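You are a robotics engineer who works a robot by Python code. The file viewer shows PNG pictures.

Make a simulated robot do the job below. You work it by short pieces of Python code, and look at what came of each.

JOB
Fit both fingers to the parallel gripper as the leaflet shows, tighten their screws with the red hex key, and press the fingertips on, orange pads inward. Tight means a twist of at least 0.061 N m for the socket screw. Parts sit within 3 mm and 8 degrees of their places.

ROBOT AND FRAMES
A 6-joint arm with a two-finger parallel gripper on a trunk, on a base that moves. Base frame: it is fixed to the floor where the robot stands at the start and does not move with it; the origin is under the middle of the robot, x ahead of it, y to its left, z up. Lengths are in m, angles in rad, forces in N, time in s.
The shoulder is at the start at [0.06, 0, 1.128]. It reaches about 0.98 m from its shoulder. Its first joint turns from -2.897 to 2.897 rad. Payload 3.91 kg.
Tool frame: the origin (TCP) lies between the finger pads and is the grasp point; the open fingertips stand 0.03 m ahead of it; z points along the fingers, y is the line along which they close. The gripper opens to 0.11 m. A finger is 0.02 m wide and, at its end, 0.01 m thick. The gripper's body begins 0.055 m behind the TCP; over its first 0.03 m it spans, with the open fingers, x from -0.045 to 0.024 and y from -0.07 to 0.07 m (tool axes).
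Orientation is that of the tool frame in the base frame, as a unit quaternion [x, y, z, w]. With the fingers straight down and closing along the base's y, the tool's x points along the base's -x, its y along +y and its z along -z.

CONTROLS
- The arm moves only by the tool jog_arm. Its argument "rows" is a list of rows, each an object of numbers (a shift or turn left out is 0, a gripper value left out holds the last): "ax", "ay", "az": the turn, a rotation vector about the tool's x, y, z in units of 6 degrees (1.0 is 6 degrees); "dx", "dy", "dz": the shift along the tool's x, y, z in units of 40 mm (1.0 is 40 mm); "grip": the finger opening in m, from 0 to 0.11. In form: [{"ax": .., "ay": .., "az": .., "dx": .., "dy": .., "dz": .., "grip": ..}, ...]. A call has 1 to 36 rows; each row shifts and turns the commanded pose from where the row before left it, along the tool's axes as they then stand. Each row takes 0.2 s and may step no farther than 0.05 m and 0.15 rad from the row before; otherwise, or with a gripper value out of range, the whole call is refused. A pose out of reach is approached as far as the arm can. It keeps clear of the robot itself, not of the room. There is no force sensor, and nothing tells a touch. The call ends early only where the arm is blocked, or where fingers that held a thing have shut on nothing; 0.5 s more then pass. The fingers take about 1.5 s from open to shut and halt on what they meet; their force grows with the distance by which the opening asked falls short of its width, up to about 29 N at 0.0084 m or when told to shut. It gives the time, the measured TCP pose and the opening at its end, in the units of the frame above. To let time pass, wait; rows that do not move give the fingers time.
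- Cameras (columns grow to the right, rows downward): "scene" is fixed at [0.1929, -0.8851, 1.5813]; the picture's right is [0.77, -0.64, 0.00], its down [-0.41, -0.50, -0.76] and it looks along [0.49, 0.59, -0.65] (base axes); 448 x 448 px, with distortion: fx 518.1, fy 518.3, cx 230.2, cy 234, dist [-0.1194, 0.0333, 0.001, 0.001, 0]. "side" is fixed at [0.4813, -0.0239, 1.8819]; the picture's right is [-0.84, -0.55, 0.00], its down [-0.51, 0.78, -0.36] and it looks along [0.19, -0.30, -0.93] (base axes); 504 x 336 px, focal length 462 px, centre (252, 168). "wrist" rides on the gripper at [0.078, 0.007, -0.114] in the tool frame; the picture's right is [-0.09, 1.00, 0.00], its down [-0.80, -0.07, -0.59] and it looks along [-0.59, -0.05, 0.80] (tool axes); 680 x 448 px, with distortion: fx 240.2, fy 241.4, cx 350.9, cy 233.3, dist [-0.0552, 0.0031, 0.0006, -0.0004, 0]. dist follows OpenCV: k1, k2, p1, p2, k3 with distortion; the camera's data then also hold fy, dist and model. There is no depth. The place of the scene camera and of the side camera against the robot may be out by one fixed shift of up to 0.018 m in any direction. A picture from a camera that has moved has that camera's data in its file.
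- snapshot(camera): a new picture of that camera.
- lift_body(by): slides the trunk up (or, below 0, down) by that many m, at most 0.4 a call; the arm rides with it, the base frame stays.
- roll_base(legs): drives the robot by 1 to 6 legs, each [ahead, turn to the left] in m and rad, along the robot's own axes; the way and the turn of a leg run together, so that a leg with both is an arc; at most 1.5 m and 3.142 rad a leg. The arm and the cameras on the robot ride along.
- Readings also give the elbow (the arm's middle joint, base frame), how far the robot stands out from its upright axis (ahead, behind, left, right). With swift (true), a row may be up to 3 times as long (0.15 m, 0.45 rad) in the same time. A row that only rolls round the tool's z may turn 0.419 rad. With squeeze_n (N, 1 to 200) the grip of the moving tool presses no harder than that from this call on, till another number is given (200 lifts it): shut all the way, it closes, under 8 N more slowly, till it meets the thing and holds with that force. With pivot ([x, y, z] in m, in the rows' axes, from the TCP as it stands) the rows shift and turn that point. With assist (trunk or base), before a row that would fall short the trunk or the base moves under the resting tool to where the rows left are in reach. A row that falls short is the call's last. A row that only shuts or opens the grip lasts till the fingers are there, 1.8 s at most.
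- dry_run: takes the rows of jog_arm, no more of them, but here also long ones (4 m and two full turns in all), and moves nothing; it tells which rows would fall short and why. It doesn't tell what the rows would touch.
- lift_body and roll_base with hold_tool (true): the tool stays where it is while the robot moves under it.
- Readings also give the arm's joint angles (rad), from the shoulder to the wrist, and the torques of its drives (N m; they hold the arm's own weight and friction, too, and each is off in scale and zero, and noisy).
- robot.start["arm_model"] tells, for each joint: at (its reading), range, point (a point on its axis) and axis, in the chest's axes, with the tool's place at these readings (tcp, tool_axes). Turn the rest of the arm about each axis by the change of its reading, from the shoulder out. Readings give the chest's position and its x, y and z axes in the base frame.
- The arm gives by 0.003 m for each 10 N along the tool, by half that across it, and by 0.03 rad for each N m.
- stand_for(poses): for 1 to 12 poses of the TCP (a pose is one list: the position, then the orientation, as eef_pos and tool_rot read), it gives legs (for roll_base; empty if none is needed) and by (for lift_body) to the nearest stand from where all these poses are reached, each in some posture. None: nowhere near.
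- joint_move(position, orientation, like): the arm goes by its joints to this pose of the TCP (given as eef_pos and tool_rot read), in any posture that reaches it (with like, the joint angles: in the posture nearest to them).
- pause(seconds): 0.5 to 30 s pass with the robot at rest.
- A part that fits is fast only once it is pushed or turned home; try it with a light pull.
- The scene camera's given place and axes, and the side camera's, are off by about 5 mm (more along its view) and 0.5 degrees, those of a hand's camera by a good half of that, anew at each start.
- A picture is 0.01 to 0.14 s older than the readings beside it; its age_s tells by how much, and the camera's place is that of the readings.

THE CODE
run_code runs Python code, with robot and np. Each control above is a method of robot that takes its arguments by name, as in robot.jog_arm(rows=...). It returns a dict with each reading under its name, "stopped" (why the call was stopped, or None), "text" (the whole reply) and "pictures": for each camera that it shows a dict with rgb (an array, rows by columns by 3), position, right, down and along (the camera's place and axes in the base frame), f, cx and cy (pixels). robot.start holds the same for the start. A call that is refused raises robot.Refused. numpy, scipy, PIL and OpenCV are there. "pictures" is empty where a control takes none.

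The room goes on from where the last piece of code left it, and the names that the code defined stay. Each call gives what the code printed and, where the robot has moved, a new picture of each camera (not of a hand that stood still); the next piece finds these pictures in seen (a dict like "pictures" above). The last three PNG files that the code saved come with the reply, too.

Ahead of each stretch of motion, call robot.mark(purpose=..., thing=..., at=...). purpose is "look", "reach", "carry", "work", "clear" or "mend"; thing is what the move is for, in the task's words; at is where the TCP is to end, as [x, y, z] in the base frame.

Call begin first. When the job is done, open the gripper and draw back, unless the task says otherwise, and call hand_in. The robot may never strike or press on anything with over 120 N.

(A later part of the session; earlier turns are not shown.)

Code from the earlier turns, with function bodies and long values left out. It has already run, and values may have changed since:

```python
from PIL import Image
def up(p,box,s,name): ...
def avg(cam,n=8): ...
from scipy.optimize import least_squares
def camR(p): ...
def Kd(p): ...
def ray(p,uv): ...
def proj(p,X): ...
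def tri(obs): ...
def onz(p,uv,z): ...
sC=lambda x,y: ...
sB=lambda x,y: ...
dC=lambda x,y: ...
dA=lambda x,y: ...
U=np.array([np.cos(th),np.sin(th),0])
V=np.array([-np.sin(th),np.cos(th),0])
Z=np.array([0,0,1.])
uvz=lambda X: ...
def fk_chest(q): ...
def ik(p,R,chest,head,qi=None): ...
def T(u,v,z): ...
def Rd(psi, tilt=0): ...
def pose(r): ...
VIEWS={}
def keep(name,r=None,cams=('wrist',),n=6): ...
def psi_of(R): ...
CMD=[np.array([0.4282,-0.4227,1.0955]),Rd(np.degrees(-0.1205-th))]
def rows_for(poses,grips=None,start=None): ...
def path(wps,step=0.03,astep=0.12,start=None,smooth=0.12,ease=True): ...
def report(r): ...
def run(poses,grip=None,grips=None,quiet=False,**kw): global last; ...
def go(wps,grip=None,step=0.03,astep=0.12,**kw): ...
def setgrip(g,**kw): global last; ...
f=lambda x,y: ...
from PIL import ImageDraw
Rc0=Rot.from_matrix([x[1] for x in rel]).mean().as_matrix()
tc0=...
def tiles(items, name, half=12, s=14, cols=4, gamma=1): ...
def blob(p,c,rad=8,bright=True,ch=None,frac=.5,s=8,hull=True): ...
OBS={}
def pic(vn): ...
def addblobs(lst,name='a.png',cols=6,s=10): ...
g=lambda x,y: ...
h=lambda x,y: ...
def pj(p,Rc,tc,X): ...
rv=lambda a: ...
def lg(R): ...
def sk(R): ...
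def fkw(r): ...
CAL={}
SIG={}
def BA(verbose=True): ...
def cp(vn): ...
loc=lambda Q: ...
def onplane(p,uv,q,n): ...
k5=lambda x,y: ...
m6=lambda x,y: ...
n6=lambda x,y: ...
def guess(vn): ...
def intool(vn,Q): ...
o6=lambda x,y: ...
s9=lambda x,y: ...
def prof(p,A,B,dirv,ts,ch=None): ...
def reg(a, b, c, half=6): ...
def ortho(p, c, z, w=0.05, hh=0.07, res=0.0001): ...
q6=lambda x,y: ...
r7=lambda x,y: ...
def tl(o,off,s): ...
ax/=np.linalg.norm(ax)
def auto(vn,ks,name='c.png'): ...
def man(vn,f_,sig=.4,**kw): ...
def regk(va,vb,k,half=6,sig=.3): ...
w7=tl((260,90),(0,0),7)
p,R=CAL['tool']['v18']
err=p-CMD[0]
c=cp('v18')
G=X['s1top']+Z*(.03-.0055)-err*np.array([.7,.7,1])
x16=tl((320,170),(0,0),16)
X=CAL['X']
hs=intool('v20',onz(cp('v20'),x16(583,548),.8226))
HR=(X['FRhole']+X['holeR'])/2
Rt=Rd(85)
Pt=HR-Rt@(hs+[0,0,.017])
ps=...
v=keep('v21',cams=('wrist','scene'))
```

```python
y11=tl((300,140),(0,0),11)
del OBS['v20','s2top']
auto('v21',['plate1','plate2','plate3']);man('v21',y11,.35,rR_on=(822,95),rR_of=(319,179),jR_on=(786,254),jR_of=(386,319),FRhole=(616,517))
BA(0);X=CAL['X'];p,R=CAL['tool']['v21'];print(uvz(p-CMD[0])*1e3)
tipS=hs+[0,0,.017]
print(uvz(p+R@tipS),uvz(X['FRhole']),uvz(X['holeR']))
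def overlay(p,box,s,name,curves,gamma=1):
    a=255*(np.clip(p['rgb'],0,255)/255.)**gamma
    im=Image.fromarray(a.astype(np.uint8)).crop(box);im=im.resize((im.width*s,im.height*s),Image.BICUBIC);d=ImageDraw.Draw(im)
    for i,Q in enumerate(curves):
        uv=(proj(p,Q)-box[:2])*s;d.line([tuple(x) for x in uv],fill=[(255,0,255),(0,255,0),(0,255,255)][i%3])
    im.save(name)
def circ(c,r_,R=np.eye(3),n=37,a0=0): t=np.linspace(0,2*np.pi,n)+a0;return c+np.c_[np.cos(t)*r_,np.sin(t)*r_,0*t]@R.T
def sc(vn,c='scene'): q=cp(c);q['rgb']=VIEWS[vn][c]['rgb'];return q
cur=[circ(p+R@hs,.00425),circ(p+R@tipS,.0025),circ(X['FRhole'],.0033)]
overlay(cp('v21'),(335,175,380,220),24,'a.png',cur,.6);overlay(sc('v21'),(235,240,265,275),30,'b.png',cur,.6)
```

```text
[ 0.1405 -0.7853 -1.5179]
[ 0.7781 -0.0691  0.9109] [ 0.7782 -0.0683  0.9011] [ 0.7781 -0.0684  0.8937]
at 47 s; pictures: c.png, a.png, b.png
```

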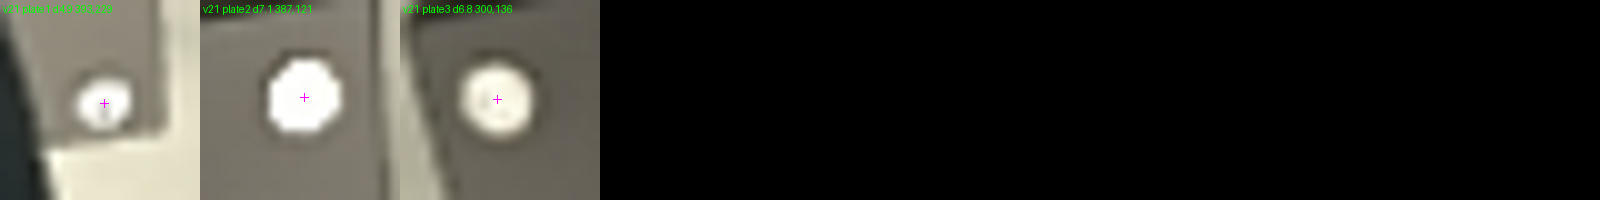

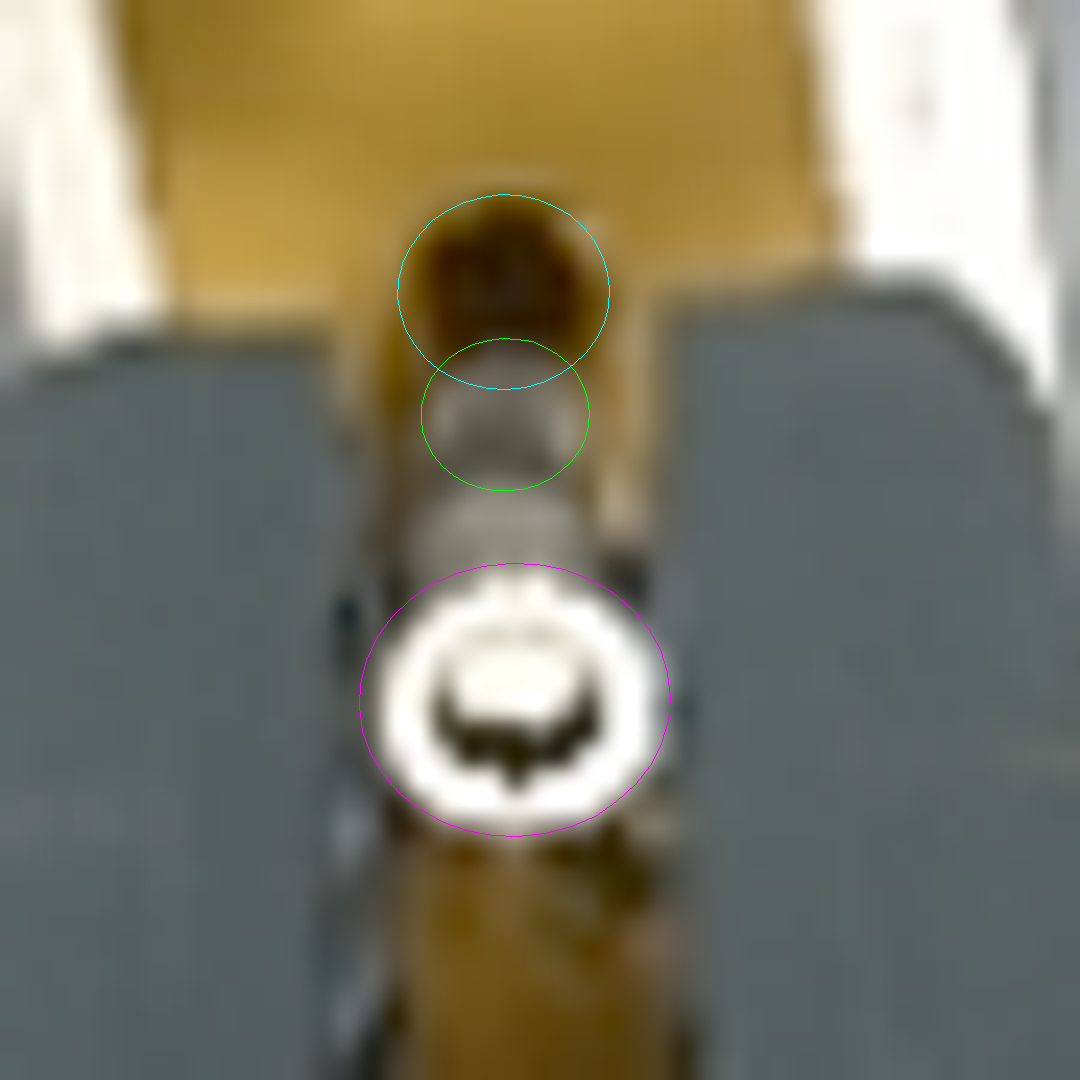

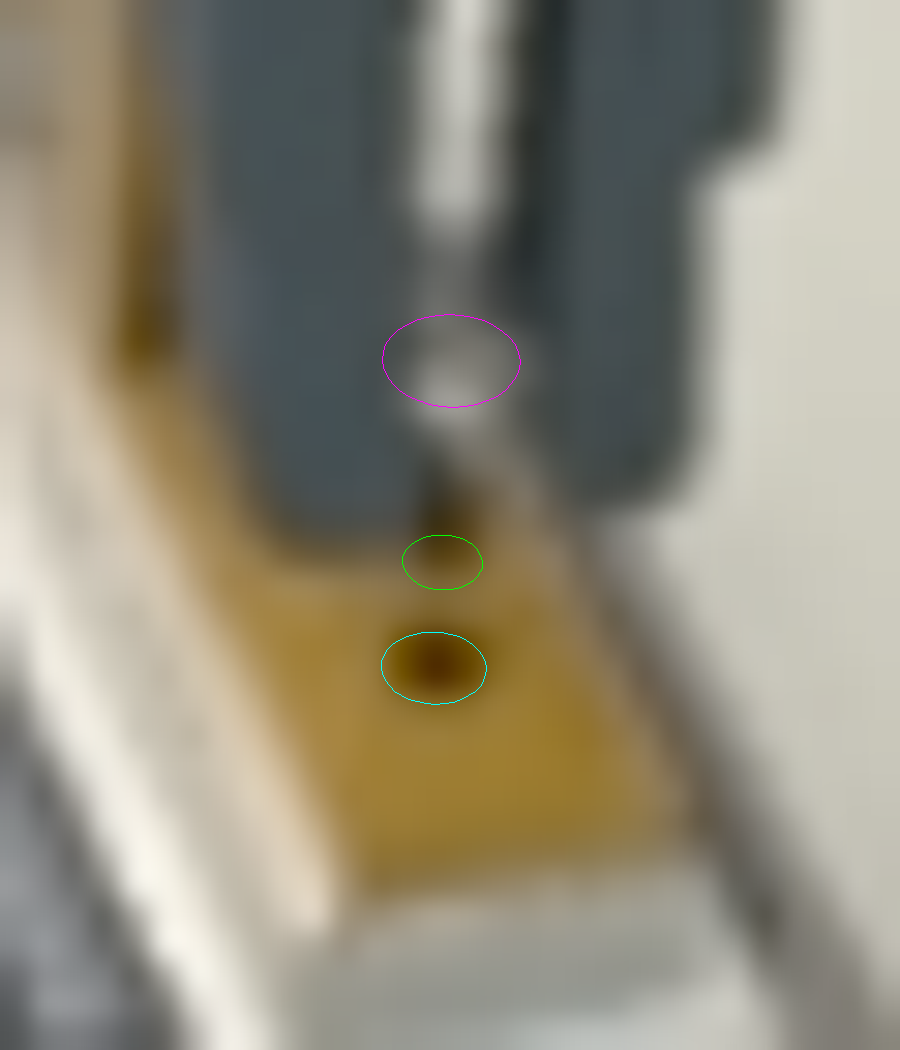

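```python
P0=CMD[0]+V*.0007;R0=CMD[1]
r=run([(P0-Z*dz,R0) for dz in(.002,.005,.008,.010,.012,.014,.016,.0175,.0185)])
v=keep('v22',cams=('wrist','scene'));v['contact']=True
def quickpose(vn,ks_auto=(),ks_reg=(),ref=None):
    if ks_auto: auto(vn,list(ks_auto))
    for k in ks_reg: regk(ref,vn,k)
    ks=[k for v_,k in OBS if v_==vn and k in CAL['X']];r=VIEWS[vn]['r'];pe,Re=pose(r);Rk=camR(pic(vn))@Rc0.T;pf,Rf=fkw(r);x=CAL['x'];pc,Rcm=VIEWS[vn]['cmd']
    def f_(y):
        p=pc+y[:3];R=rv(y[3:])@Rcm
        rs=[(p-pe)/.0008,sk(R@Re.T)/.0015,(p+R@tc0-pic(vn)['position'])/.0008,sk(R@Rk.T)/.0015,(p-pf-x[24:27])/.0007,(sk(R@Rf.T)-x[27:30])/.0012]
        if ks: rs.append(((pj(pic(vn),R@CAL['Rc'],p+R@CAL['tc'],[CAL['X'][k] for k in ks])-[OBS[vn,k] for k in ks])/np.array([SIG.get((vn,k),.2) for k in ks])[:,None]).ravel())
        return np.concatenate(rs)
    s=least_squares(f_,np.zeros(6),x_scale=.001,loss='soft_l1',f_scale=2.);p=pc+s.x[:3];R=rv(s.x[3:])@Rcm
    CAL['tool'][vn]=(p,R);CAL['cam'][vn]=(R@CAL['Rc'],p+R@CAL['tc'])
    print(vn,'pose',uvz(p),'vs cmd mm',np.round(uvz(s.x[:3])*1e3,2),'mrad',np.round(uvz(s.x[3:])*1e3,1),'maxres %.1f'%np.abs(s.fun).max());return p,R
p,R=quickpose('v22',['plate2','plate3'],['rR_on','rR_of'],'v21');print('tip',uvz(p+R@tipS))
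cur=[circ(p+R@hs,.00425),circ(X['FRhole'],.0033)]
overlay(cp('v22'),(320,160,395,225),16,'a.png',cur,.6)
```

```text
t 48.8 stopped None uvz [ 0.7771 -0.0674  0.9353] psi 85.0 err mm [-0.9 -0.4  0. ] rot mrad [ 0.   0.  -0.5] open 0.0073
  q [0.66, 0.44, 0.0, 1.983, 0.0, 0.719, -1.874] tau [0.39, -16.24, 0.15, -6.16, 0.11, -0.23, -0.09] chest [0.2972, -0.014, 1.0479]
v22 pose [ 0.7781 -0.067   0.9354] vs cmd mm [ 0.16 -0.04  0.12] mrad [-0.4  0.3 -2.7] maxres 2.4
tip [ 0.7782 -0.0676  0.894 ]
at 49 s; pictures: scene, wrist, side, c.png, a.png
```

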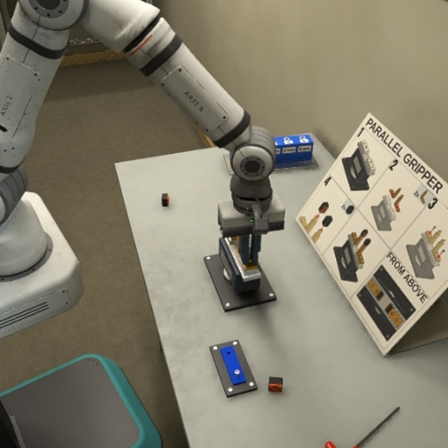

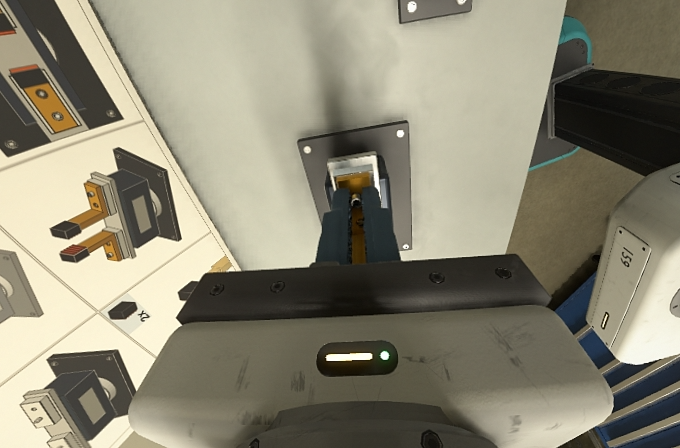

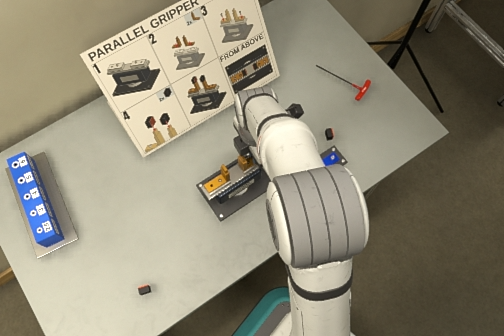

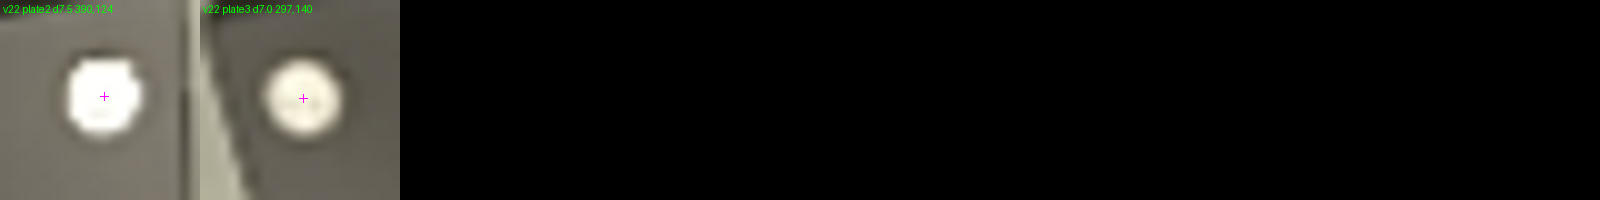

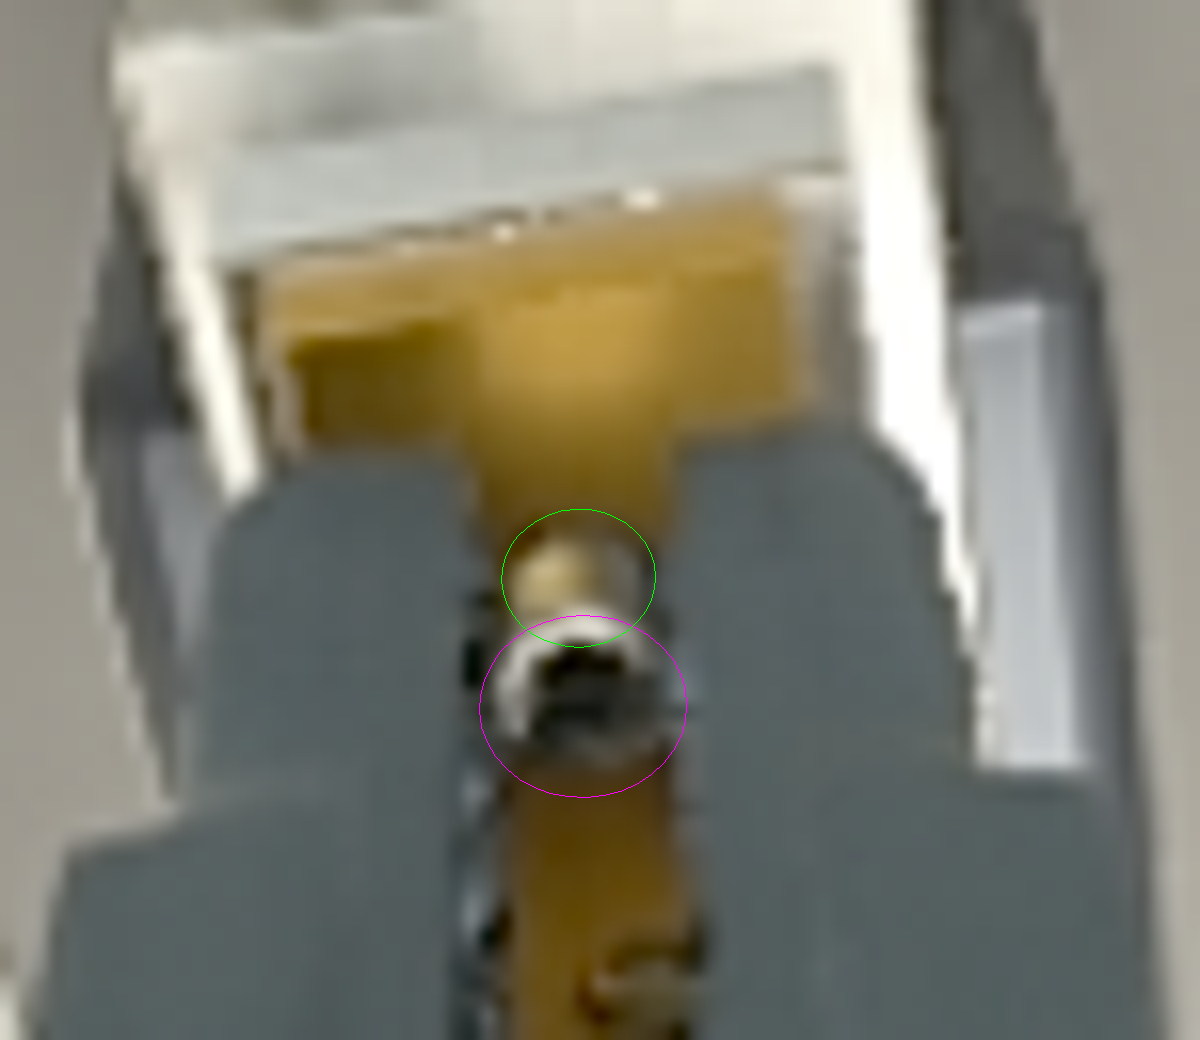

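```python
z16=tl((320,160),(0,0),16)
man('v22',z16,.3,jR_of=(212,266),jR_on=(843,171))
BA(0);X=CAL['X'];p,R=CAL['tool']['v22'];print(uvz(p),uvz(p+R@hs),uvz(X['FRhole']))
def onaxis(c,uv,Q):
    o,v=ray(c,uv);t=((Q-o)[:2]@v[:2])/(v[:2]@v[:2]);return o+v*t
print(uvz(onaxis(cp('v22'),z16(582,690),X['FRhole'])))
tiles([(pic(vn),(356.4,204.25),vn) for vn in('v19','v20','v21','v22')],'a.png',half=14,s=20,cols=2,gamma=.6)
```

```text
[ 0.778  -0.0672  0.9353] [ 0.7781 -0.0678  0.9109] [ 0.7782 -0.0683  0.9011]
[ 0.7781 -0.0683  0.9104]
at 49 s; pictures: a.png
```

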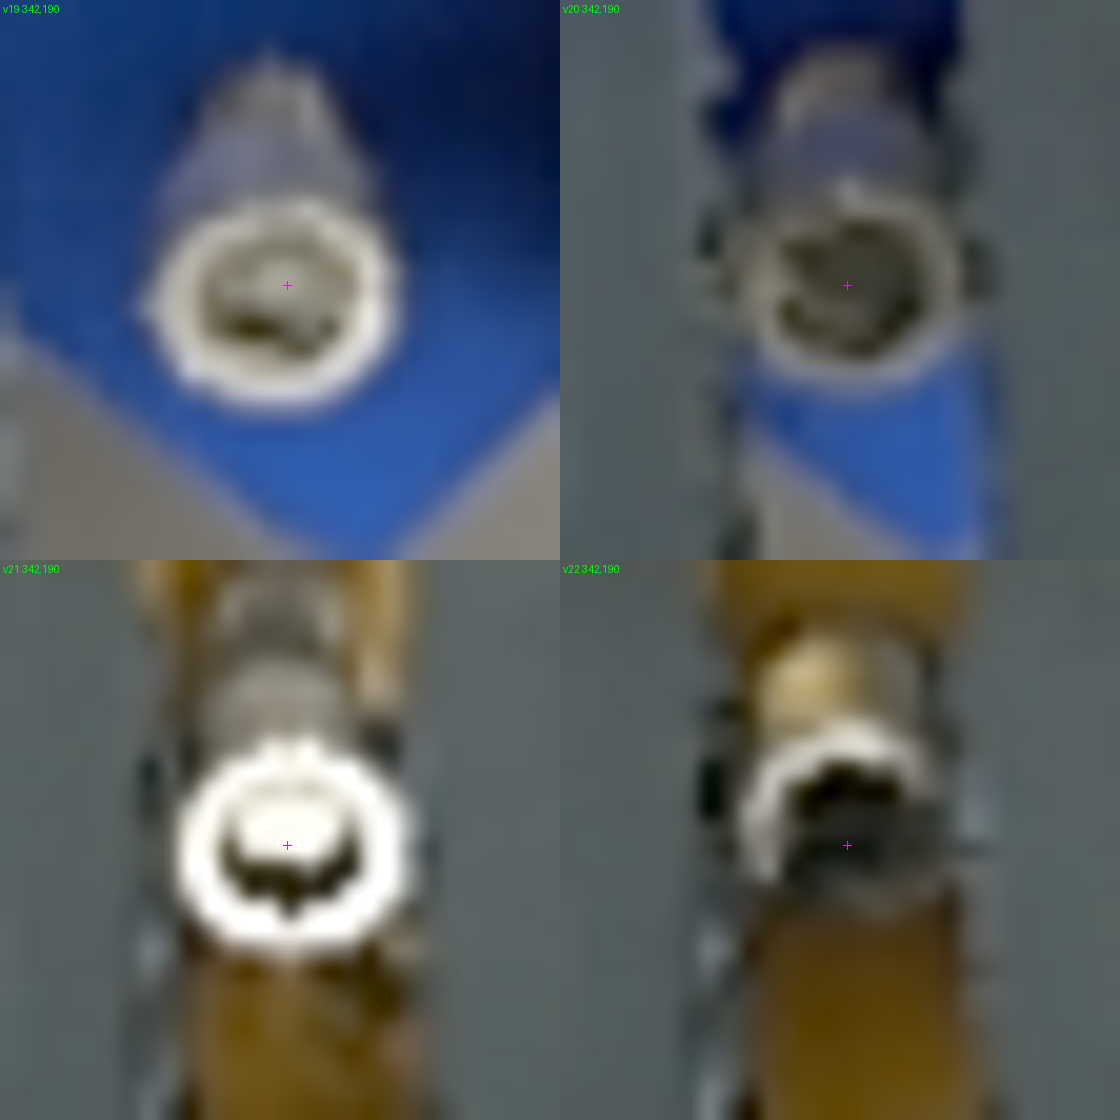

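```python
def turn_poses(deg,axis_pt,dz=0,step=18,start=None,ease=True):
    # clockwise from above for deg>0, about the vertical through axis_pt
    p,R=start or CMD;n=int(np.ceil(abs(deg)/step));w=np.r_[.5,np.ones(max(n-1,0)),.5] if ease else np.ones(n);out=[]
    for s in np.cumsum(w)/w.sum():
        Q=rv([0,0,-np.radians(deg)*s]);a=np.array([axis_pt[0],axis_pt[1],p[2]]);out.append((a+Q@(p-a)+Z*dz*s,Q@R))
    return out
robot.mark(purpose='work',thing='first screw',at=list(CMD[0]-Z*.001))
axp=CMD[0]+CMD[1]@np.array([.0013,-.0001,0])
ps=[(CMD[0]-Z*.0008,CMD[1])];ps+=turn_poses(150,axp,dz=-.0004,start=ps[-1])
r=run(ps)
v=keep('v23',cams=('wrist','scene'));v['contact']=True
p,R=quickpose('v23')
up(v['wrist'],(260,90,460,270),7,'a.png')
```

```text
t 51.4 stopped None uvz [ 0.7781 -0.0716  0.9348] psi -64.8 err mm [-0.4 -2.2  0.7] rot mrad [-6.3  0.3  3.5] open 0.0072
  q [0.663, 0.443, 0.0, 1.979, -0.009, 0.717, 0.742] tau [-1.38, -16.66, 0.0, -5.99, 0.59, -0.18, -0.11] chest [0.2972, -0.0143, 1.0478]
v23 pose [ 0.7792 -0.0709  0.9351] vs cmd mm [ 0.65 -1.44  1.04] mrad [-6.1  0.6  2.5] maxres 1.6
at 51 s; pictures: scene, wrist, side, a.png
```

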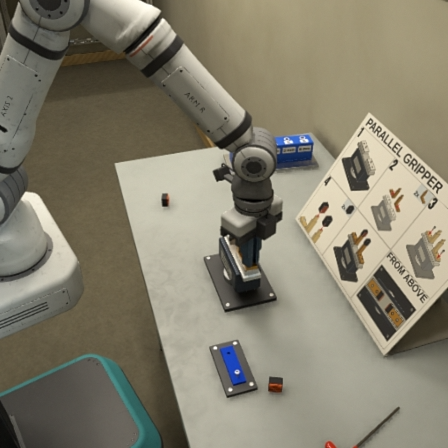

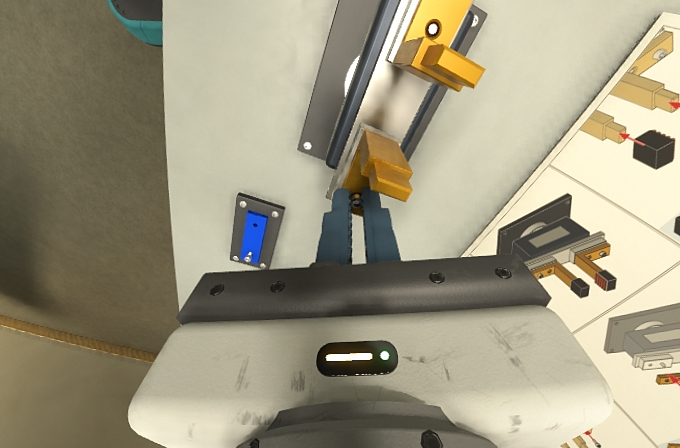

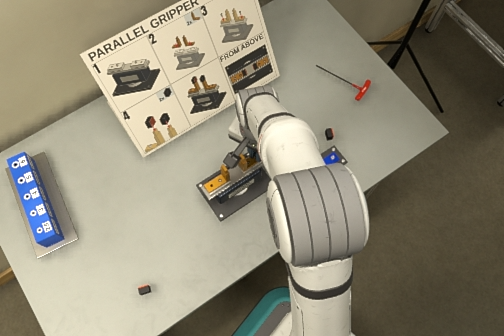

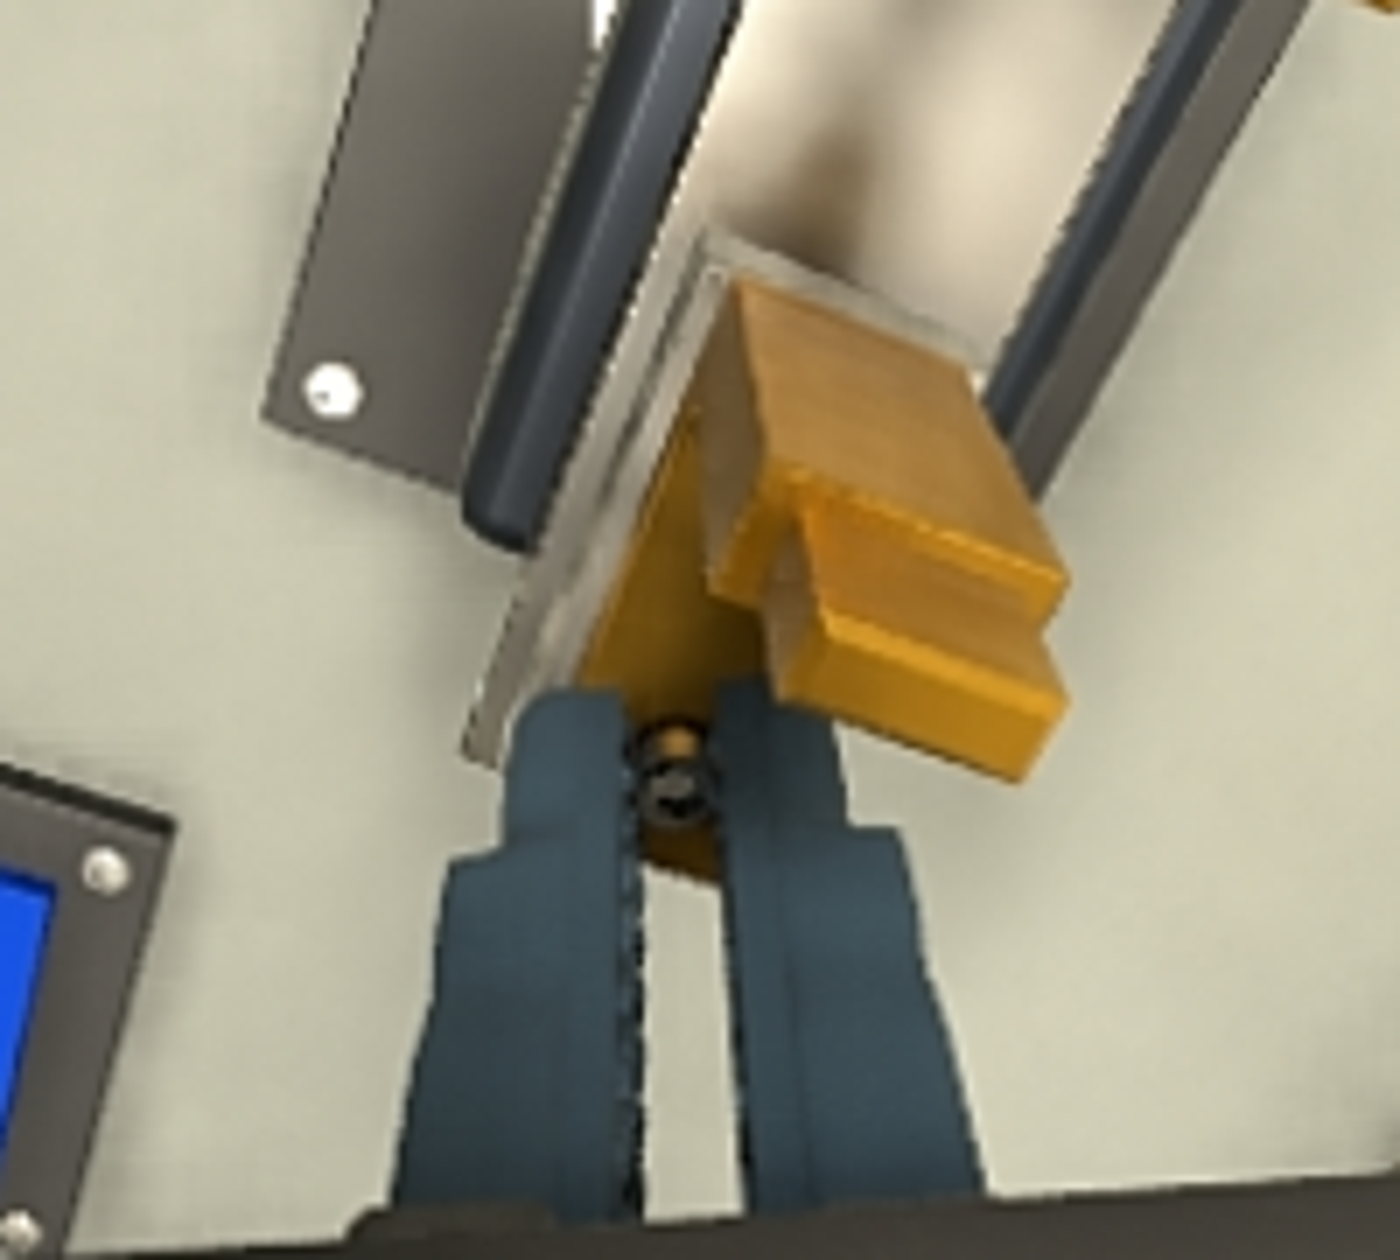

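```python
auto('v23',['plate2','sp1','sp2','sp3','sp4']);man('v23',w7,.4,rR_on=(462,753))
p,R=quickpose('v23');c=cp('v23')
print(uvz(onaxis(c,w7(675,793),X['FRhole'])),uvz(onz(c,w7(675,793),.9105)),uvz(X['FRhole']))
def rect(c,du,dv,z): 
    a=ax;b=np.cross(a,Z);c=np.array([c[0],c[1],z]);return np.array([c+b*du*i+a*dv*j for i,j in((1,1),(1,-1),(-1,-1),(-1,1),(1,1))])
FR=X['pinR']+ax*.015;FL=X['pinL']-ax*.015
cur=[rect(FR,.008,.003,.9603),rect(FR,.0107,.005,.9435),rect(X['pinR']-ax*.0078,.0107,.0278,.8936),rect(FL,.008,.003,.9601),rect(FL,.0107,.005,.9433),rect(X['pinL']+ax*.0078,.0107,.0278,.8933),circ(HR+Z*.009,.00425),circ(HR+Z*.004,.00425),circ(HR,.0033)]
overlay(c,(320,110,430,225),12,'a.png',cur,.7);overlay(c,(380,0,500,110),11,'b.png',cur,1)
```

```text
v23 pose [ 0.7796 -0.0704  0.9352] vs cmd mm [ 1.08 -0.93  1.15] mrad [-6.5  0.4  6.4] maxres 4.8
[ 0.7784 -0.0682  0.9131] [ 0.779  -0.0696  0.9105] [ 0.7782 -0.0683  0.9011]
at 51 s; pictures: c.png, a.png, b.png
```

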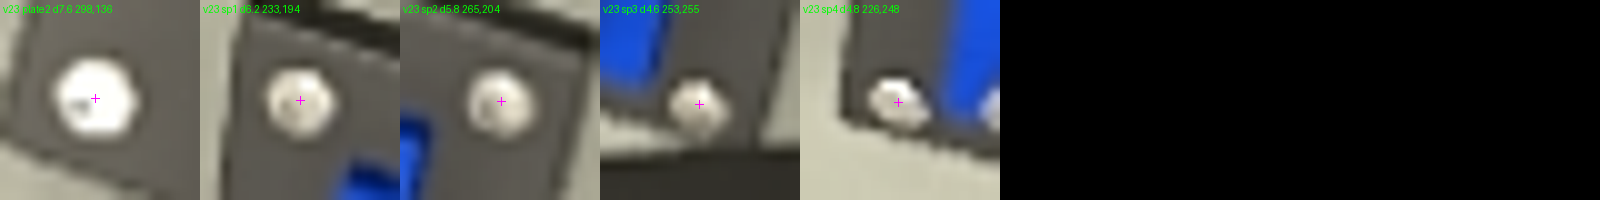

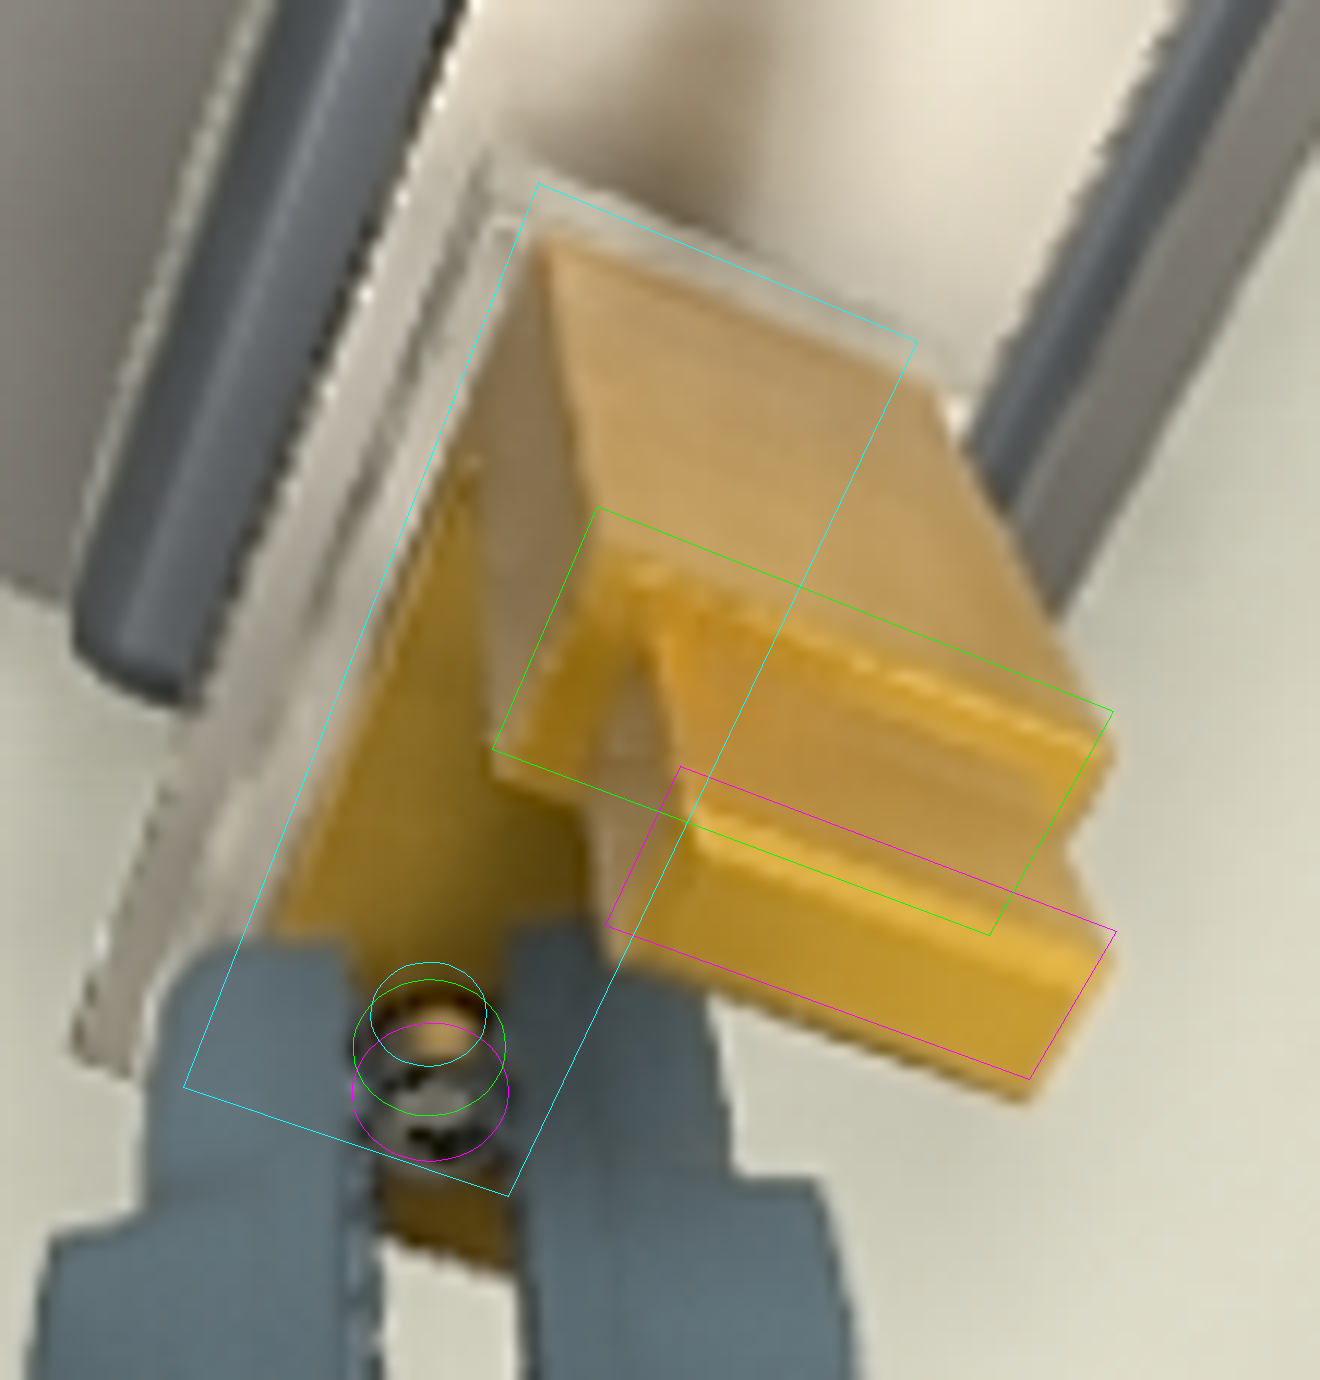

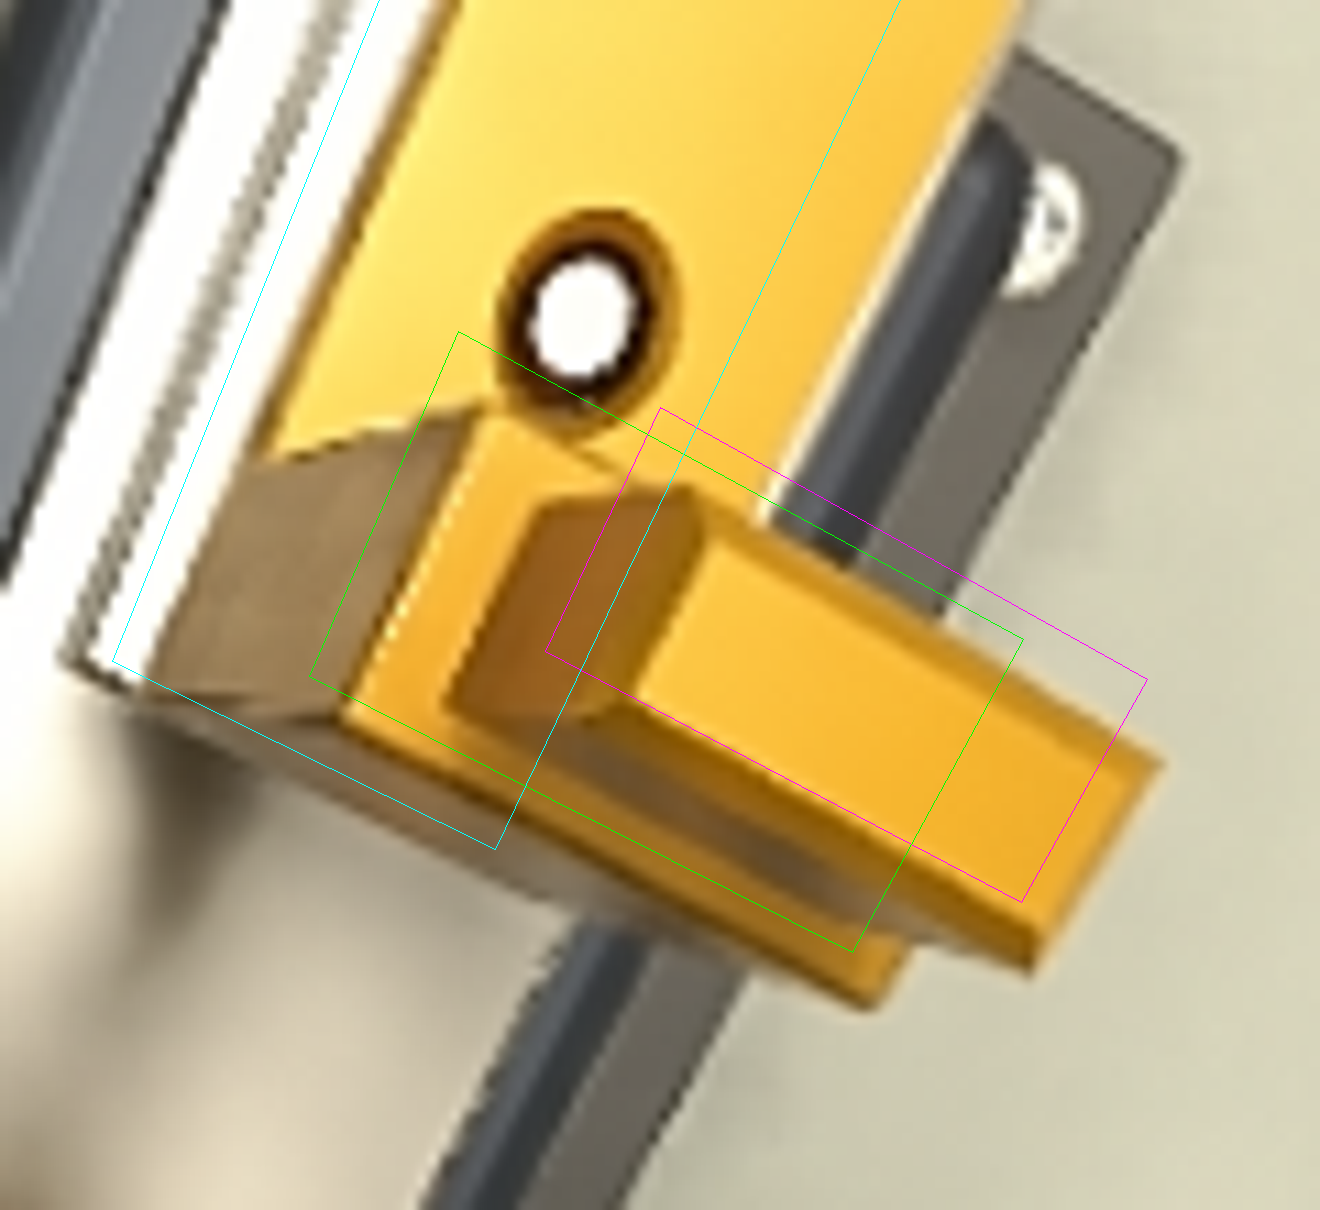

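```python
for k in('plate1','plate2','plate3'): print(k,blob(VIEWS['v23']['scene'],OBS['scene',k],4,True,0)[0]-OBS['scene',k])
b11=tl((380,0),(0,0),11);a12=tl((320,110),(0,0),12)
del OBS['v23','rR_on']
man('v23',b11,.3,pinL=(584,318));man('v23',a12,.6,FRtop=(865,968))
BA();X=CAL['X'];p,R=CAL['tool']['v23'];print(uvz(p),uvz(p-CMD[0])*1e3,uvz(fkw(VIEWS['v23']['r'])[0]));c=cp('v23')
print(uvz(onaxis(c,w7(675,793),X['FRhole'])),uvz(onz(c,w7(675,793),.9105)),uvz(X['FRhole']))
HR=(X['FRhole']+X['holeR'])/2;HR[2]=.9014
FR=X['pinR']+ax*.015;FL=X['pinL']-ax*.015
cur=[rect(FR,.008,.003,.9603),rect(FR,.0107,.005,.9435),rect(X['pinR']-ax*.0078,.0107,.0278,.8936),rect(FL,.008,.003,.9601),rect(FL,.0107,.005,.9433),rect(X['pinL']+ax*.0078,.0107,.0278,.8933),circ(HR+Z*.009,.00425),circ(HR+Z*.004,.00425),circ(HR,.0033),circ(X['rR_on'],.0005)]
overlay(c,(320,110,430,225),12,'a.png',cur,.7)
```

```text
plate1 [-0.0037  0.0003]
plate2 [ 0.0043 -0.0072]
plate3 [-0.0084 -0.0027]
cost 162.96732802480085 n 904 cam off [ 1.1235 -2.6322 -0.2298  2.1295 -1.598   1.5667] sd [0.2136 0.1885 0.5518 0.8838 0.9945 0.958 ] 
cmd off [-0.1158 -0.2954 -1.0219 -0.3935  0.5956 -1.0359] fk off [ 0.1362  0.0437 -0.0903  0.0855  0.4895 -0.9033] tip [-0.5551 -0.0057]
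v0 rms 0.05 {}
v1 rms 0.14 {}
v13 rms 0.18 {'FRtop': [-0.7, -0.5], 'jL_on': [0.5, -0.1]}
v14 rms 0.10 {}
v15 rms 0.71 {'f2hole': [0.7, -0.6], 'tLA': [-1.6, 0.2], 'tLD': [0.6, 0.4]}
v16 rms 0.09 {}
v17 rms 0.08 {}
v18 rms 0.08 {}
v19 rms 0.08 {}
v2 rms 0.24 {'jR_on': [-0.2, 0.7], 'rR_of': [0.1, 0.6]}
v20 rms 0.03 {}
v21 rms 0.19 {}
v22 rms 0.31 {'rR_on': [-0.4, 0.6]}
v23 rms 0.26 {'FRtop': [0.1, -0.7]}
v3 rms 0.12 {}
v4 rms 0.04 {}
v5 rms 0.32 {'rR_of': [-0.8, -0.6], 'rR_on': [-0.1, -0.7]}
v6 rms 0.21 {}
v7 rms 0.19 {}
scene rms 0.13 {}
side rms 0.13 {'f2top': [-0.6, -0.4]}
tips rms 0.42 {4: [1.3, 0.2], 5: [0.9, 0.1], 10: [-0.6, 0.5]}
v4 eef -0.2 -0.6 0.7 0.2 -0.2 -0.6 | cam 0.8 0.2 -0.9 1.1 -0.3 -1.2 | cmd 0.5 -0.1 -0.1 -3.3 -2.4 2.5 | fk -0.4 -0.7 0.0 -0.1 0.5 -1.0
v5 eef 1.6 -0.7 0.5 -0.2 -1.4 0.7 | cam 0.9 0.5 0.3 0.6 1.8 1.0 | cmd -0.3 -0.6 0.3 3.2 -1.2 2.2 | fk 0.8 -0.6 0.1 -0.6 -0.4 -1.7
v6 eef -0.3 -0.4 1.1 0.9 -1.6 -1.6 | cam 0.8 0.8 -1.4 -0.4 0.4 1.6 | cmd -0.3 -0.5 -0.2 3.2 -3.1 0.0 | fk 0.8 -1.0 0.1 0.1 -0.5 -0.2
v7 eef 0.3 -0.6 -0.1 -0.4 1.3 -1.7 | cam -0.1 -0.0 -0.1 1.4 -0.3 1.8 | cmd -0.3 -0.5 4.7 -2.0 -2.4 -0.0 | fk -0.6 -0.8 0.0 0.1 -0.5 -0.4
FRhole [ 0.7782 -0.0685  0.9013] [0.2 0.2 0.6]
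FRtop [ 0.778  -0.0316  0.9603] [0.3 0.4 0.8]
f1hole [0.6558 0.0058 0.8063] [0.3 0.3 0.9]
f1pin [0.6603 0.0272 0.8065] [0.3 0.3 0.9]
f2hole [0.9079 0.2751 0.8059] [0.4 0.4 0.8]
f2top [0.8719 0.2654 0.865 ] [0.4 0.3 0.7]
h2.5 [0.9231 0.4157 0.8643] [0.8 0.6 1. ]
h3 [0.9668 0.4102 0.8638] [0.9 0.6 1. ]
h4 [1.0104 0.4044 0.8642] [1.1 0.5 1.2]
h5 [1.0539 0.3989 0.8639] [1.2 0.7 1.5]
h6 [1.0978 0.3935 0.8635] [1.3 0.7 1.6]
holeL [0.7792 0.0511 0.8935] [0.3 0.2 0.6]
holeR [ 0.7782 -0.0686  0.8939] [0.3 0.2 0.6]
jL_if [0.7925 0.0091 0.8931] [0.4 0.3 0.8]
jL_on [0.7659 0.065  0.8927] [0.4 0.3 0.8]
jR_of [ 0.7916 -0.0824  0.8938] [0.3 0.2 0.6]
jR_on [ 0.7643 -0.0821  0.8939] [0.2 0.2 0.6]
pinL [0.7793 0.029  0.8996] [0.3 0.3 0.8]
pinR [ 0.7786 -0.0466  0.8999] [0.3 0.2 0.6]
plate1 [0.7332 0.0626 0.8093] [0.2 0.2 0.7]
plate2 [ 0.732  -0.0793  0.8095] [0.2 0.2 0.6]
plate3 [ 0.824  -0.0799  0.8092] [0.3 0.2 1. ]
plate4 [0.8255 0.0617 0.8089] [0.5 0.3 1.2]
rR_of [ 0.7956 -0.0883  0.8811] [0.3 0.2 0.7]
rR_on [ 0.7605 -0.0879  0.8815] [0.2 0.2 0.6]
s1top [ 0.6971 -0.1929  0.8225] [0.3 0.3 0.7]
s2top [ 0.6967 -0.2428  0.8225] [0.3 0.3 0.7]
screw1 [ 0.6969 -0.1923  0.8218] [0.4 0.4 0.9]
screw2 [ 0.6966 -0.2424  0.8218] [0.5 0.5 0.9]
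sp1 [ 0.6783 -0.1715  0.8075] [0.2 0.2 0.6]
sp2 [ 0.7163 -0.1718  0.8073] [0.2 0.2 0.6]
sp3 [ 0.7155 -0.2636  0.8073] [0.3 0.3 0.7]
sp4 [ 0.6776 -0.2635  0.8073] [0.3 0.3 0.7]
tLA [0.686  0.3097 0.8229] [0.5 0.4 0.8]
tLB [0.699  0.3059 0.8232] [0.5 0.4 0.8]
tLC [0.6922 0.284  0.8234] [0.4 0.4 0.8]
tLD [0.6789 0.2882 0.8226] [0.4 0.4 0.8]
tRA [ 0.7407 -0.2794  0.8218] [0.4 0.7 0.9]
tRB [ 0.7454 -0.2668  0.8219] [0.4 0.6 0.9]
tRC [ 0.7673 -0.2765  0.822 ] [0.4 0.7 0.9]
tRD [ 0.7619 -0.2894  0.8216] [0.4 0.7 0.9]
tRbot [ 0.7462 -0.2677  0.7982] [0.4 0.7 1. ]
[ 0.7788 -0.0698  0.9348] [ 0.2473 -0.4131  0.7453] [ 0.779  -0.0705  0.935 ]
[ 0.7779 -0.0687  0.911 ] [ 0.778  -0.0689  0.9105] [ 0.7782 -0.0685  0.9013]
at 51 s; pictures: a.png
```

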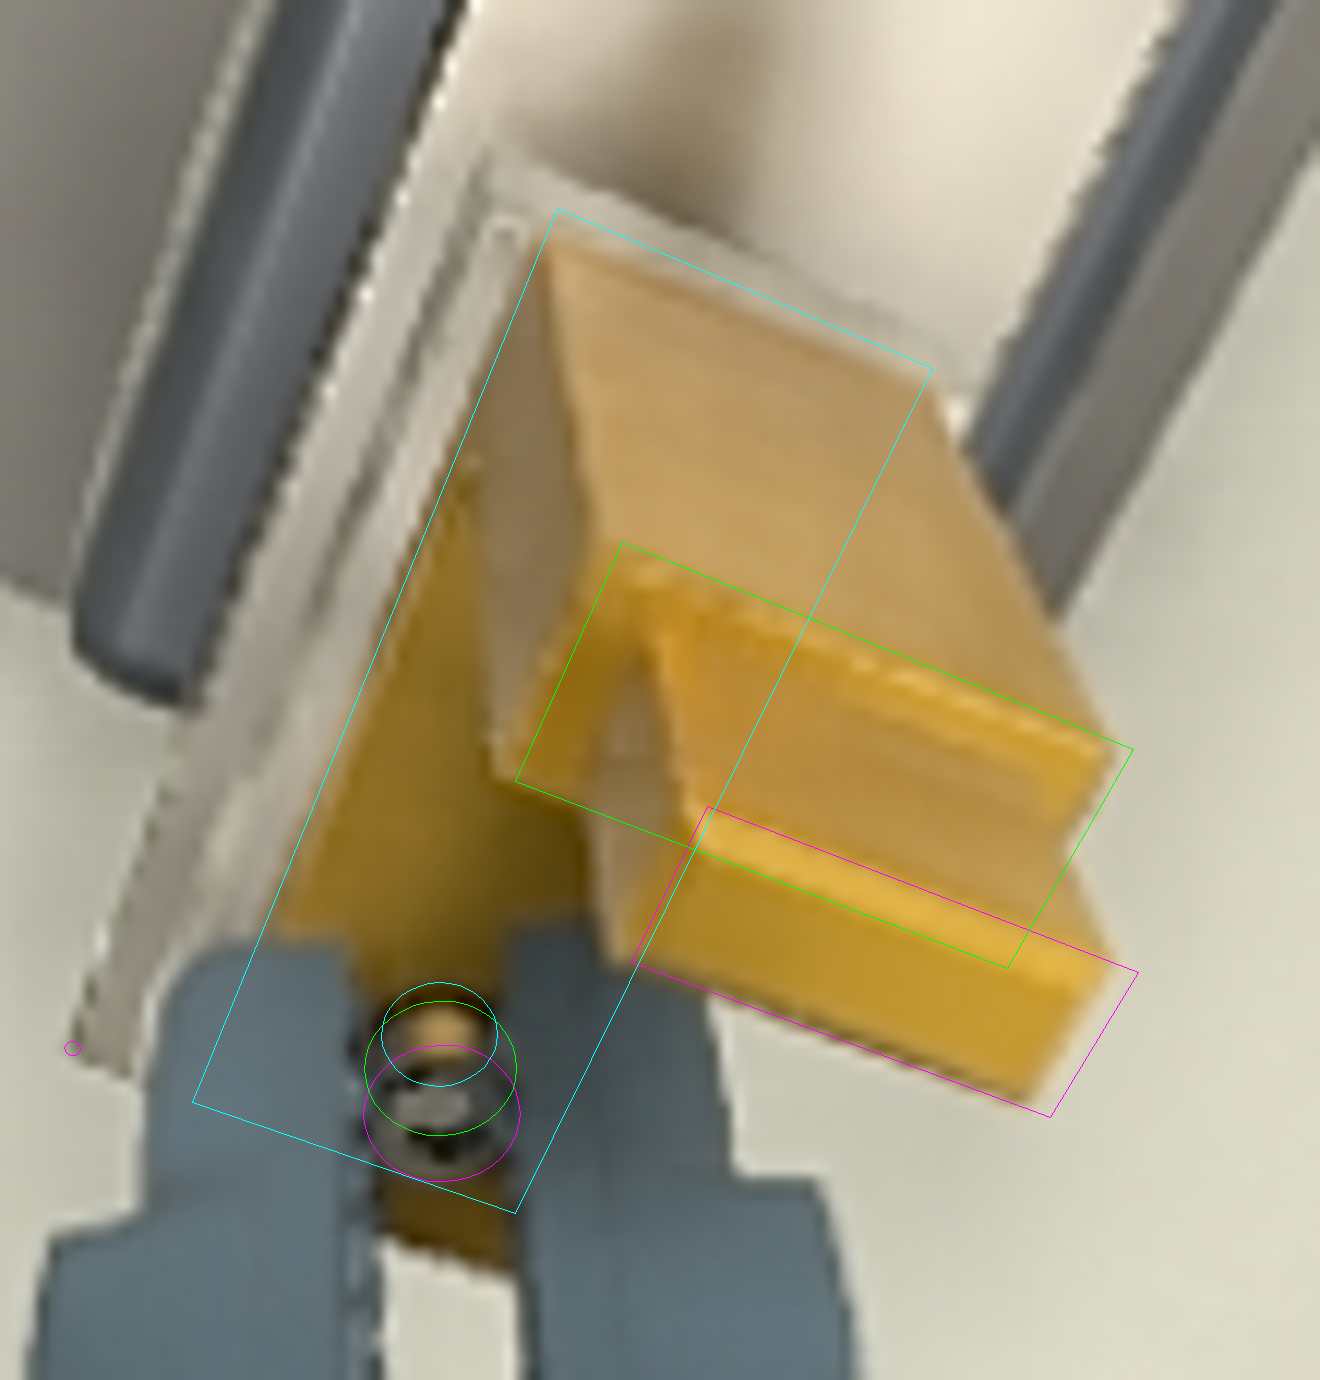

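```python
P0=CMD[0]-V*.001+U*.0004;R0=CMD[1]
r=run([(P0+Z*.002,R0),(P0+Z*.0036,R0)])
v=keep('v24',cams=('wrist','scene'));v['contact']=True
print(uvz(fkw(r)[0]),uvz(fkw(VIEWS['v23']['r'])[0]))
for c_ in [OBS['v23','pinL'],(412,190),(485,69),(356.4,203),(326,197)]: print(reg(pic('v23'),pic('v24'),c_)-c_)
```

```text
t 51.9 stopped None uvz [ 0.7782 -0.0717  0.9348] psi -64.8 err mm [-0.8 -1.3 -2.9] rot mrad [-5.6  2.2  3.5] open 0.0072
  q [0.665, 0.443, 0.0, 1.977, -0.007, 0.721, 0.738] tau [0.05, -19.16, 0.49, -9.11, 0.31, -0.47, -0.09] chest [0.2977, -0.0143, 1.0477]
[ 0.7788 -0.0712  0.9356] [ 0.779  -0.0705  0.935 ]
[-2.7148 -1.5268]
[-0.9329 -0.5545]
[-2.8241 -1.9255]
[-0.3339 -0.0002]
[0.3173 0.3623]
at 52 s; pictures: scene, wrist, side
```

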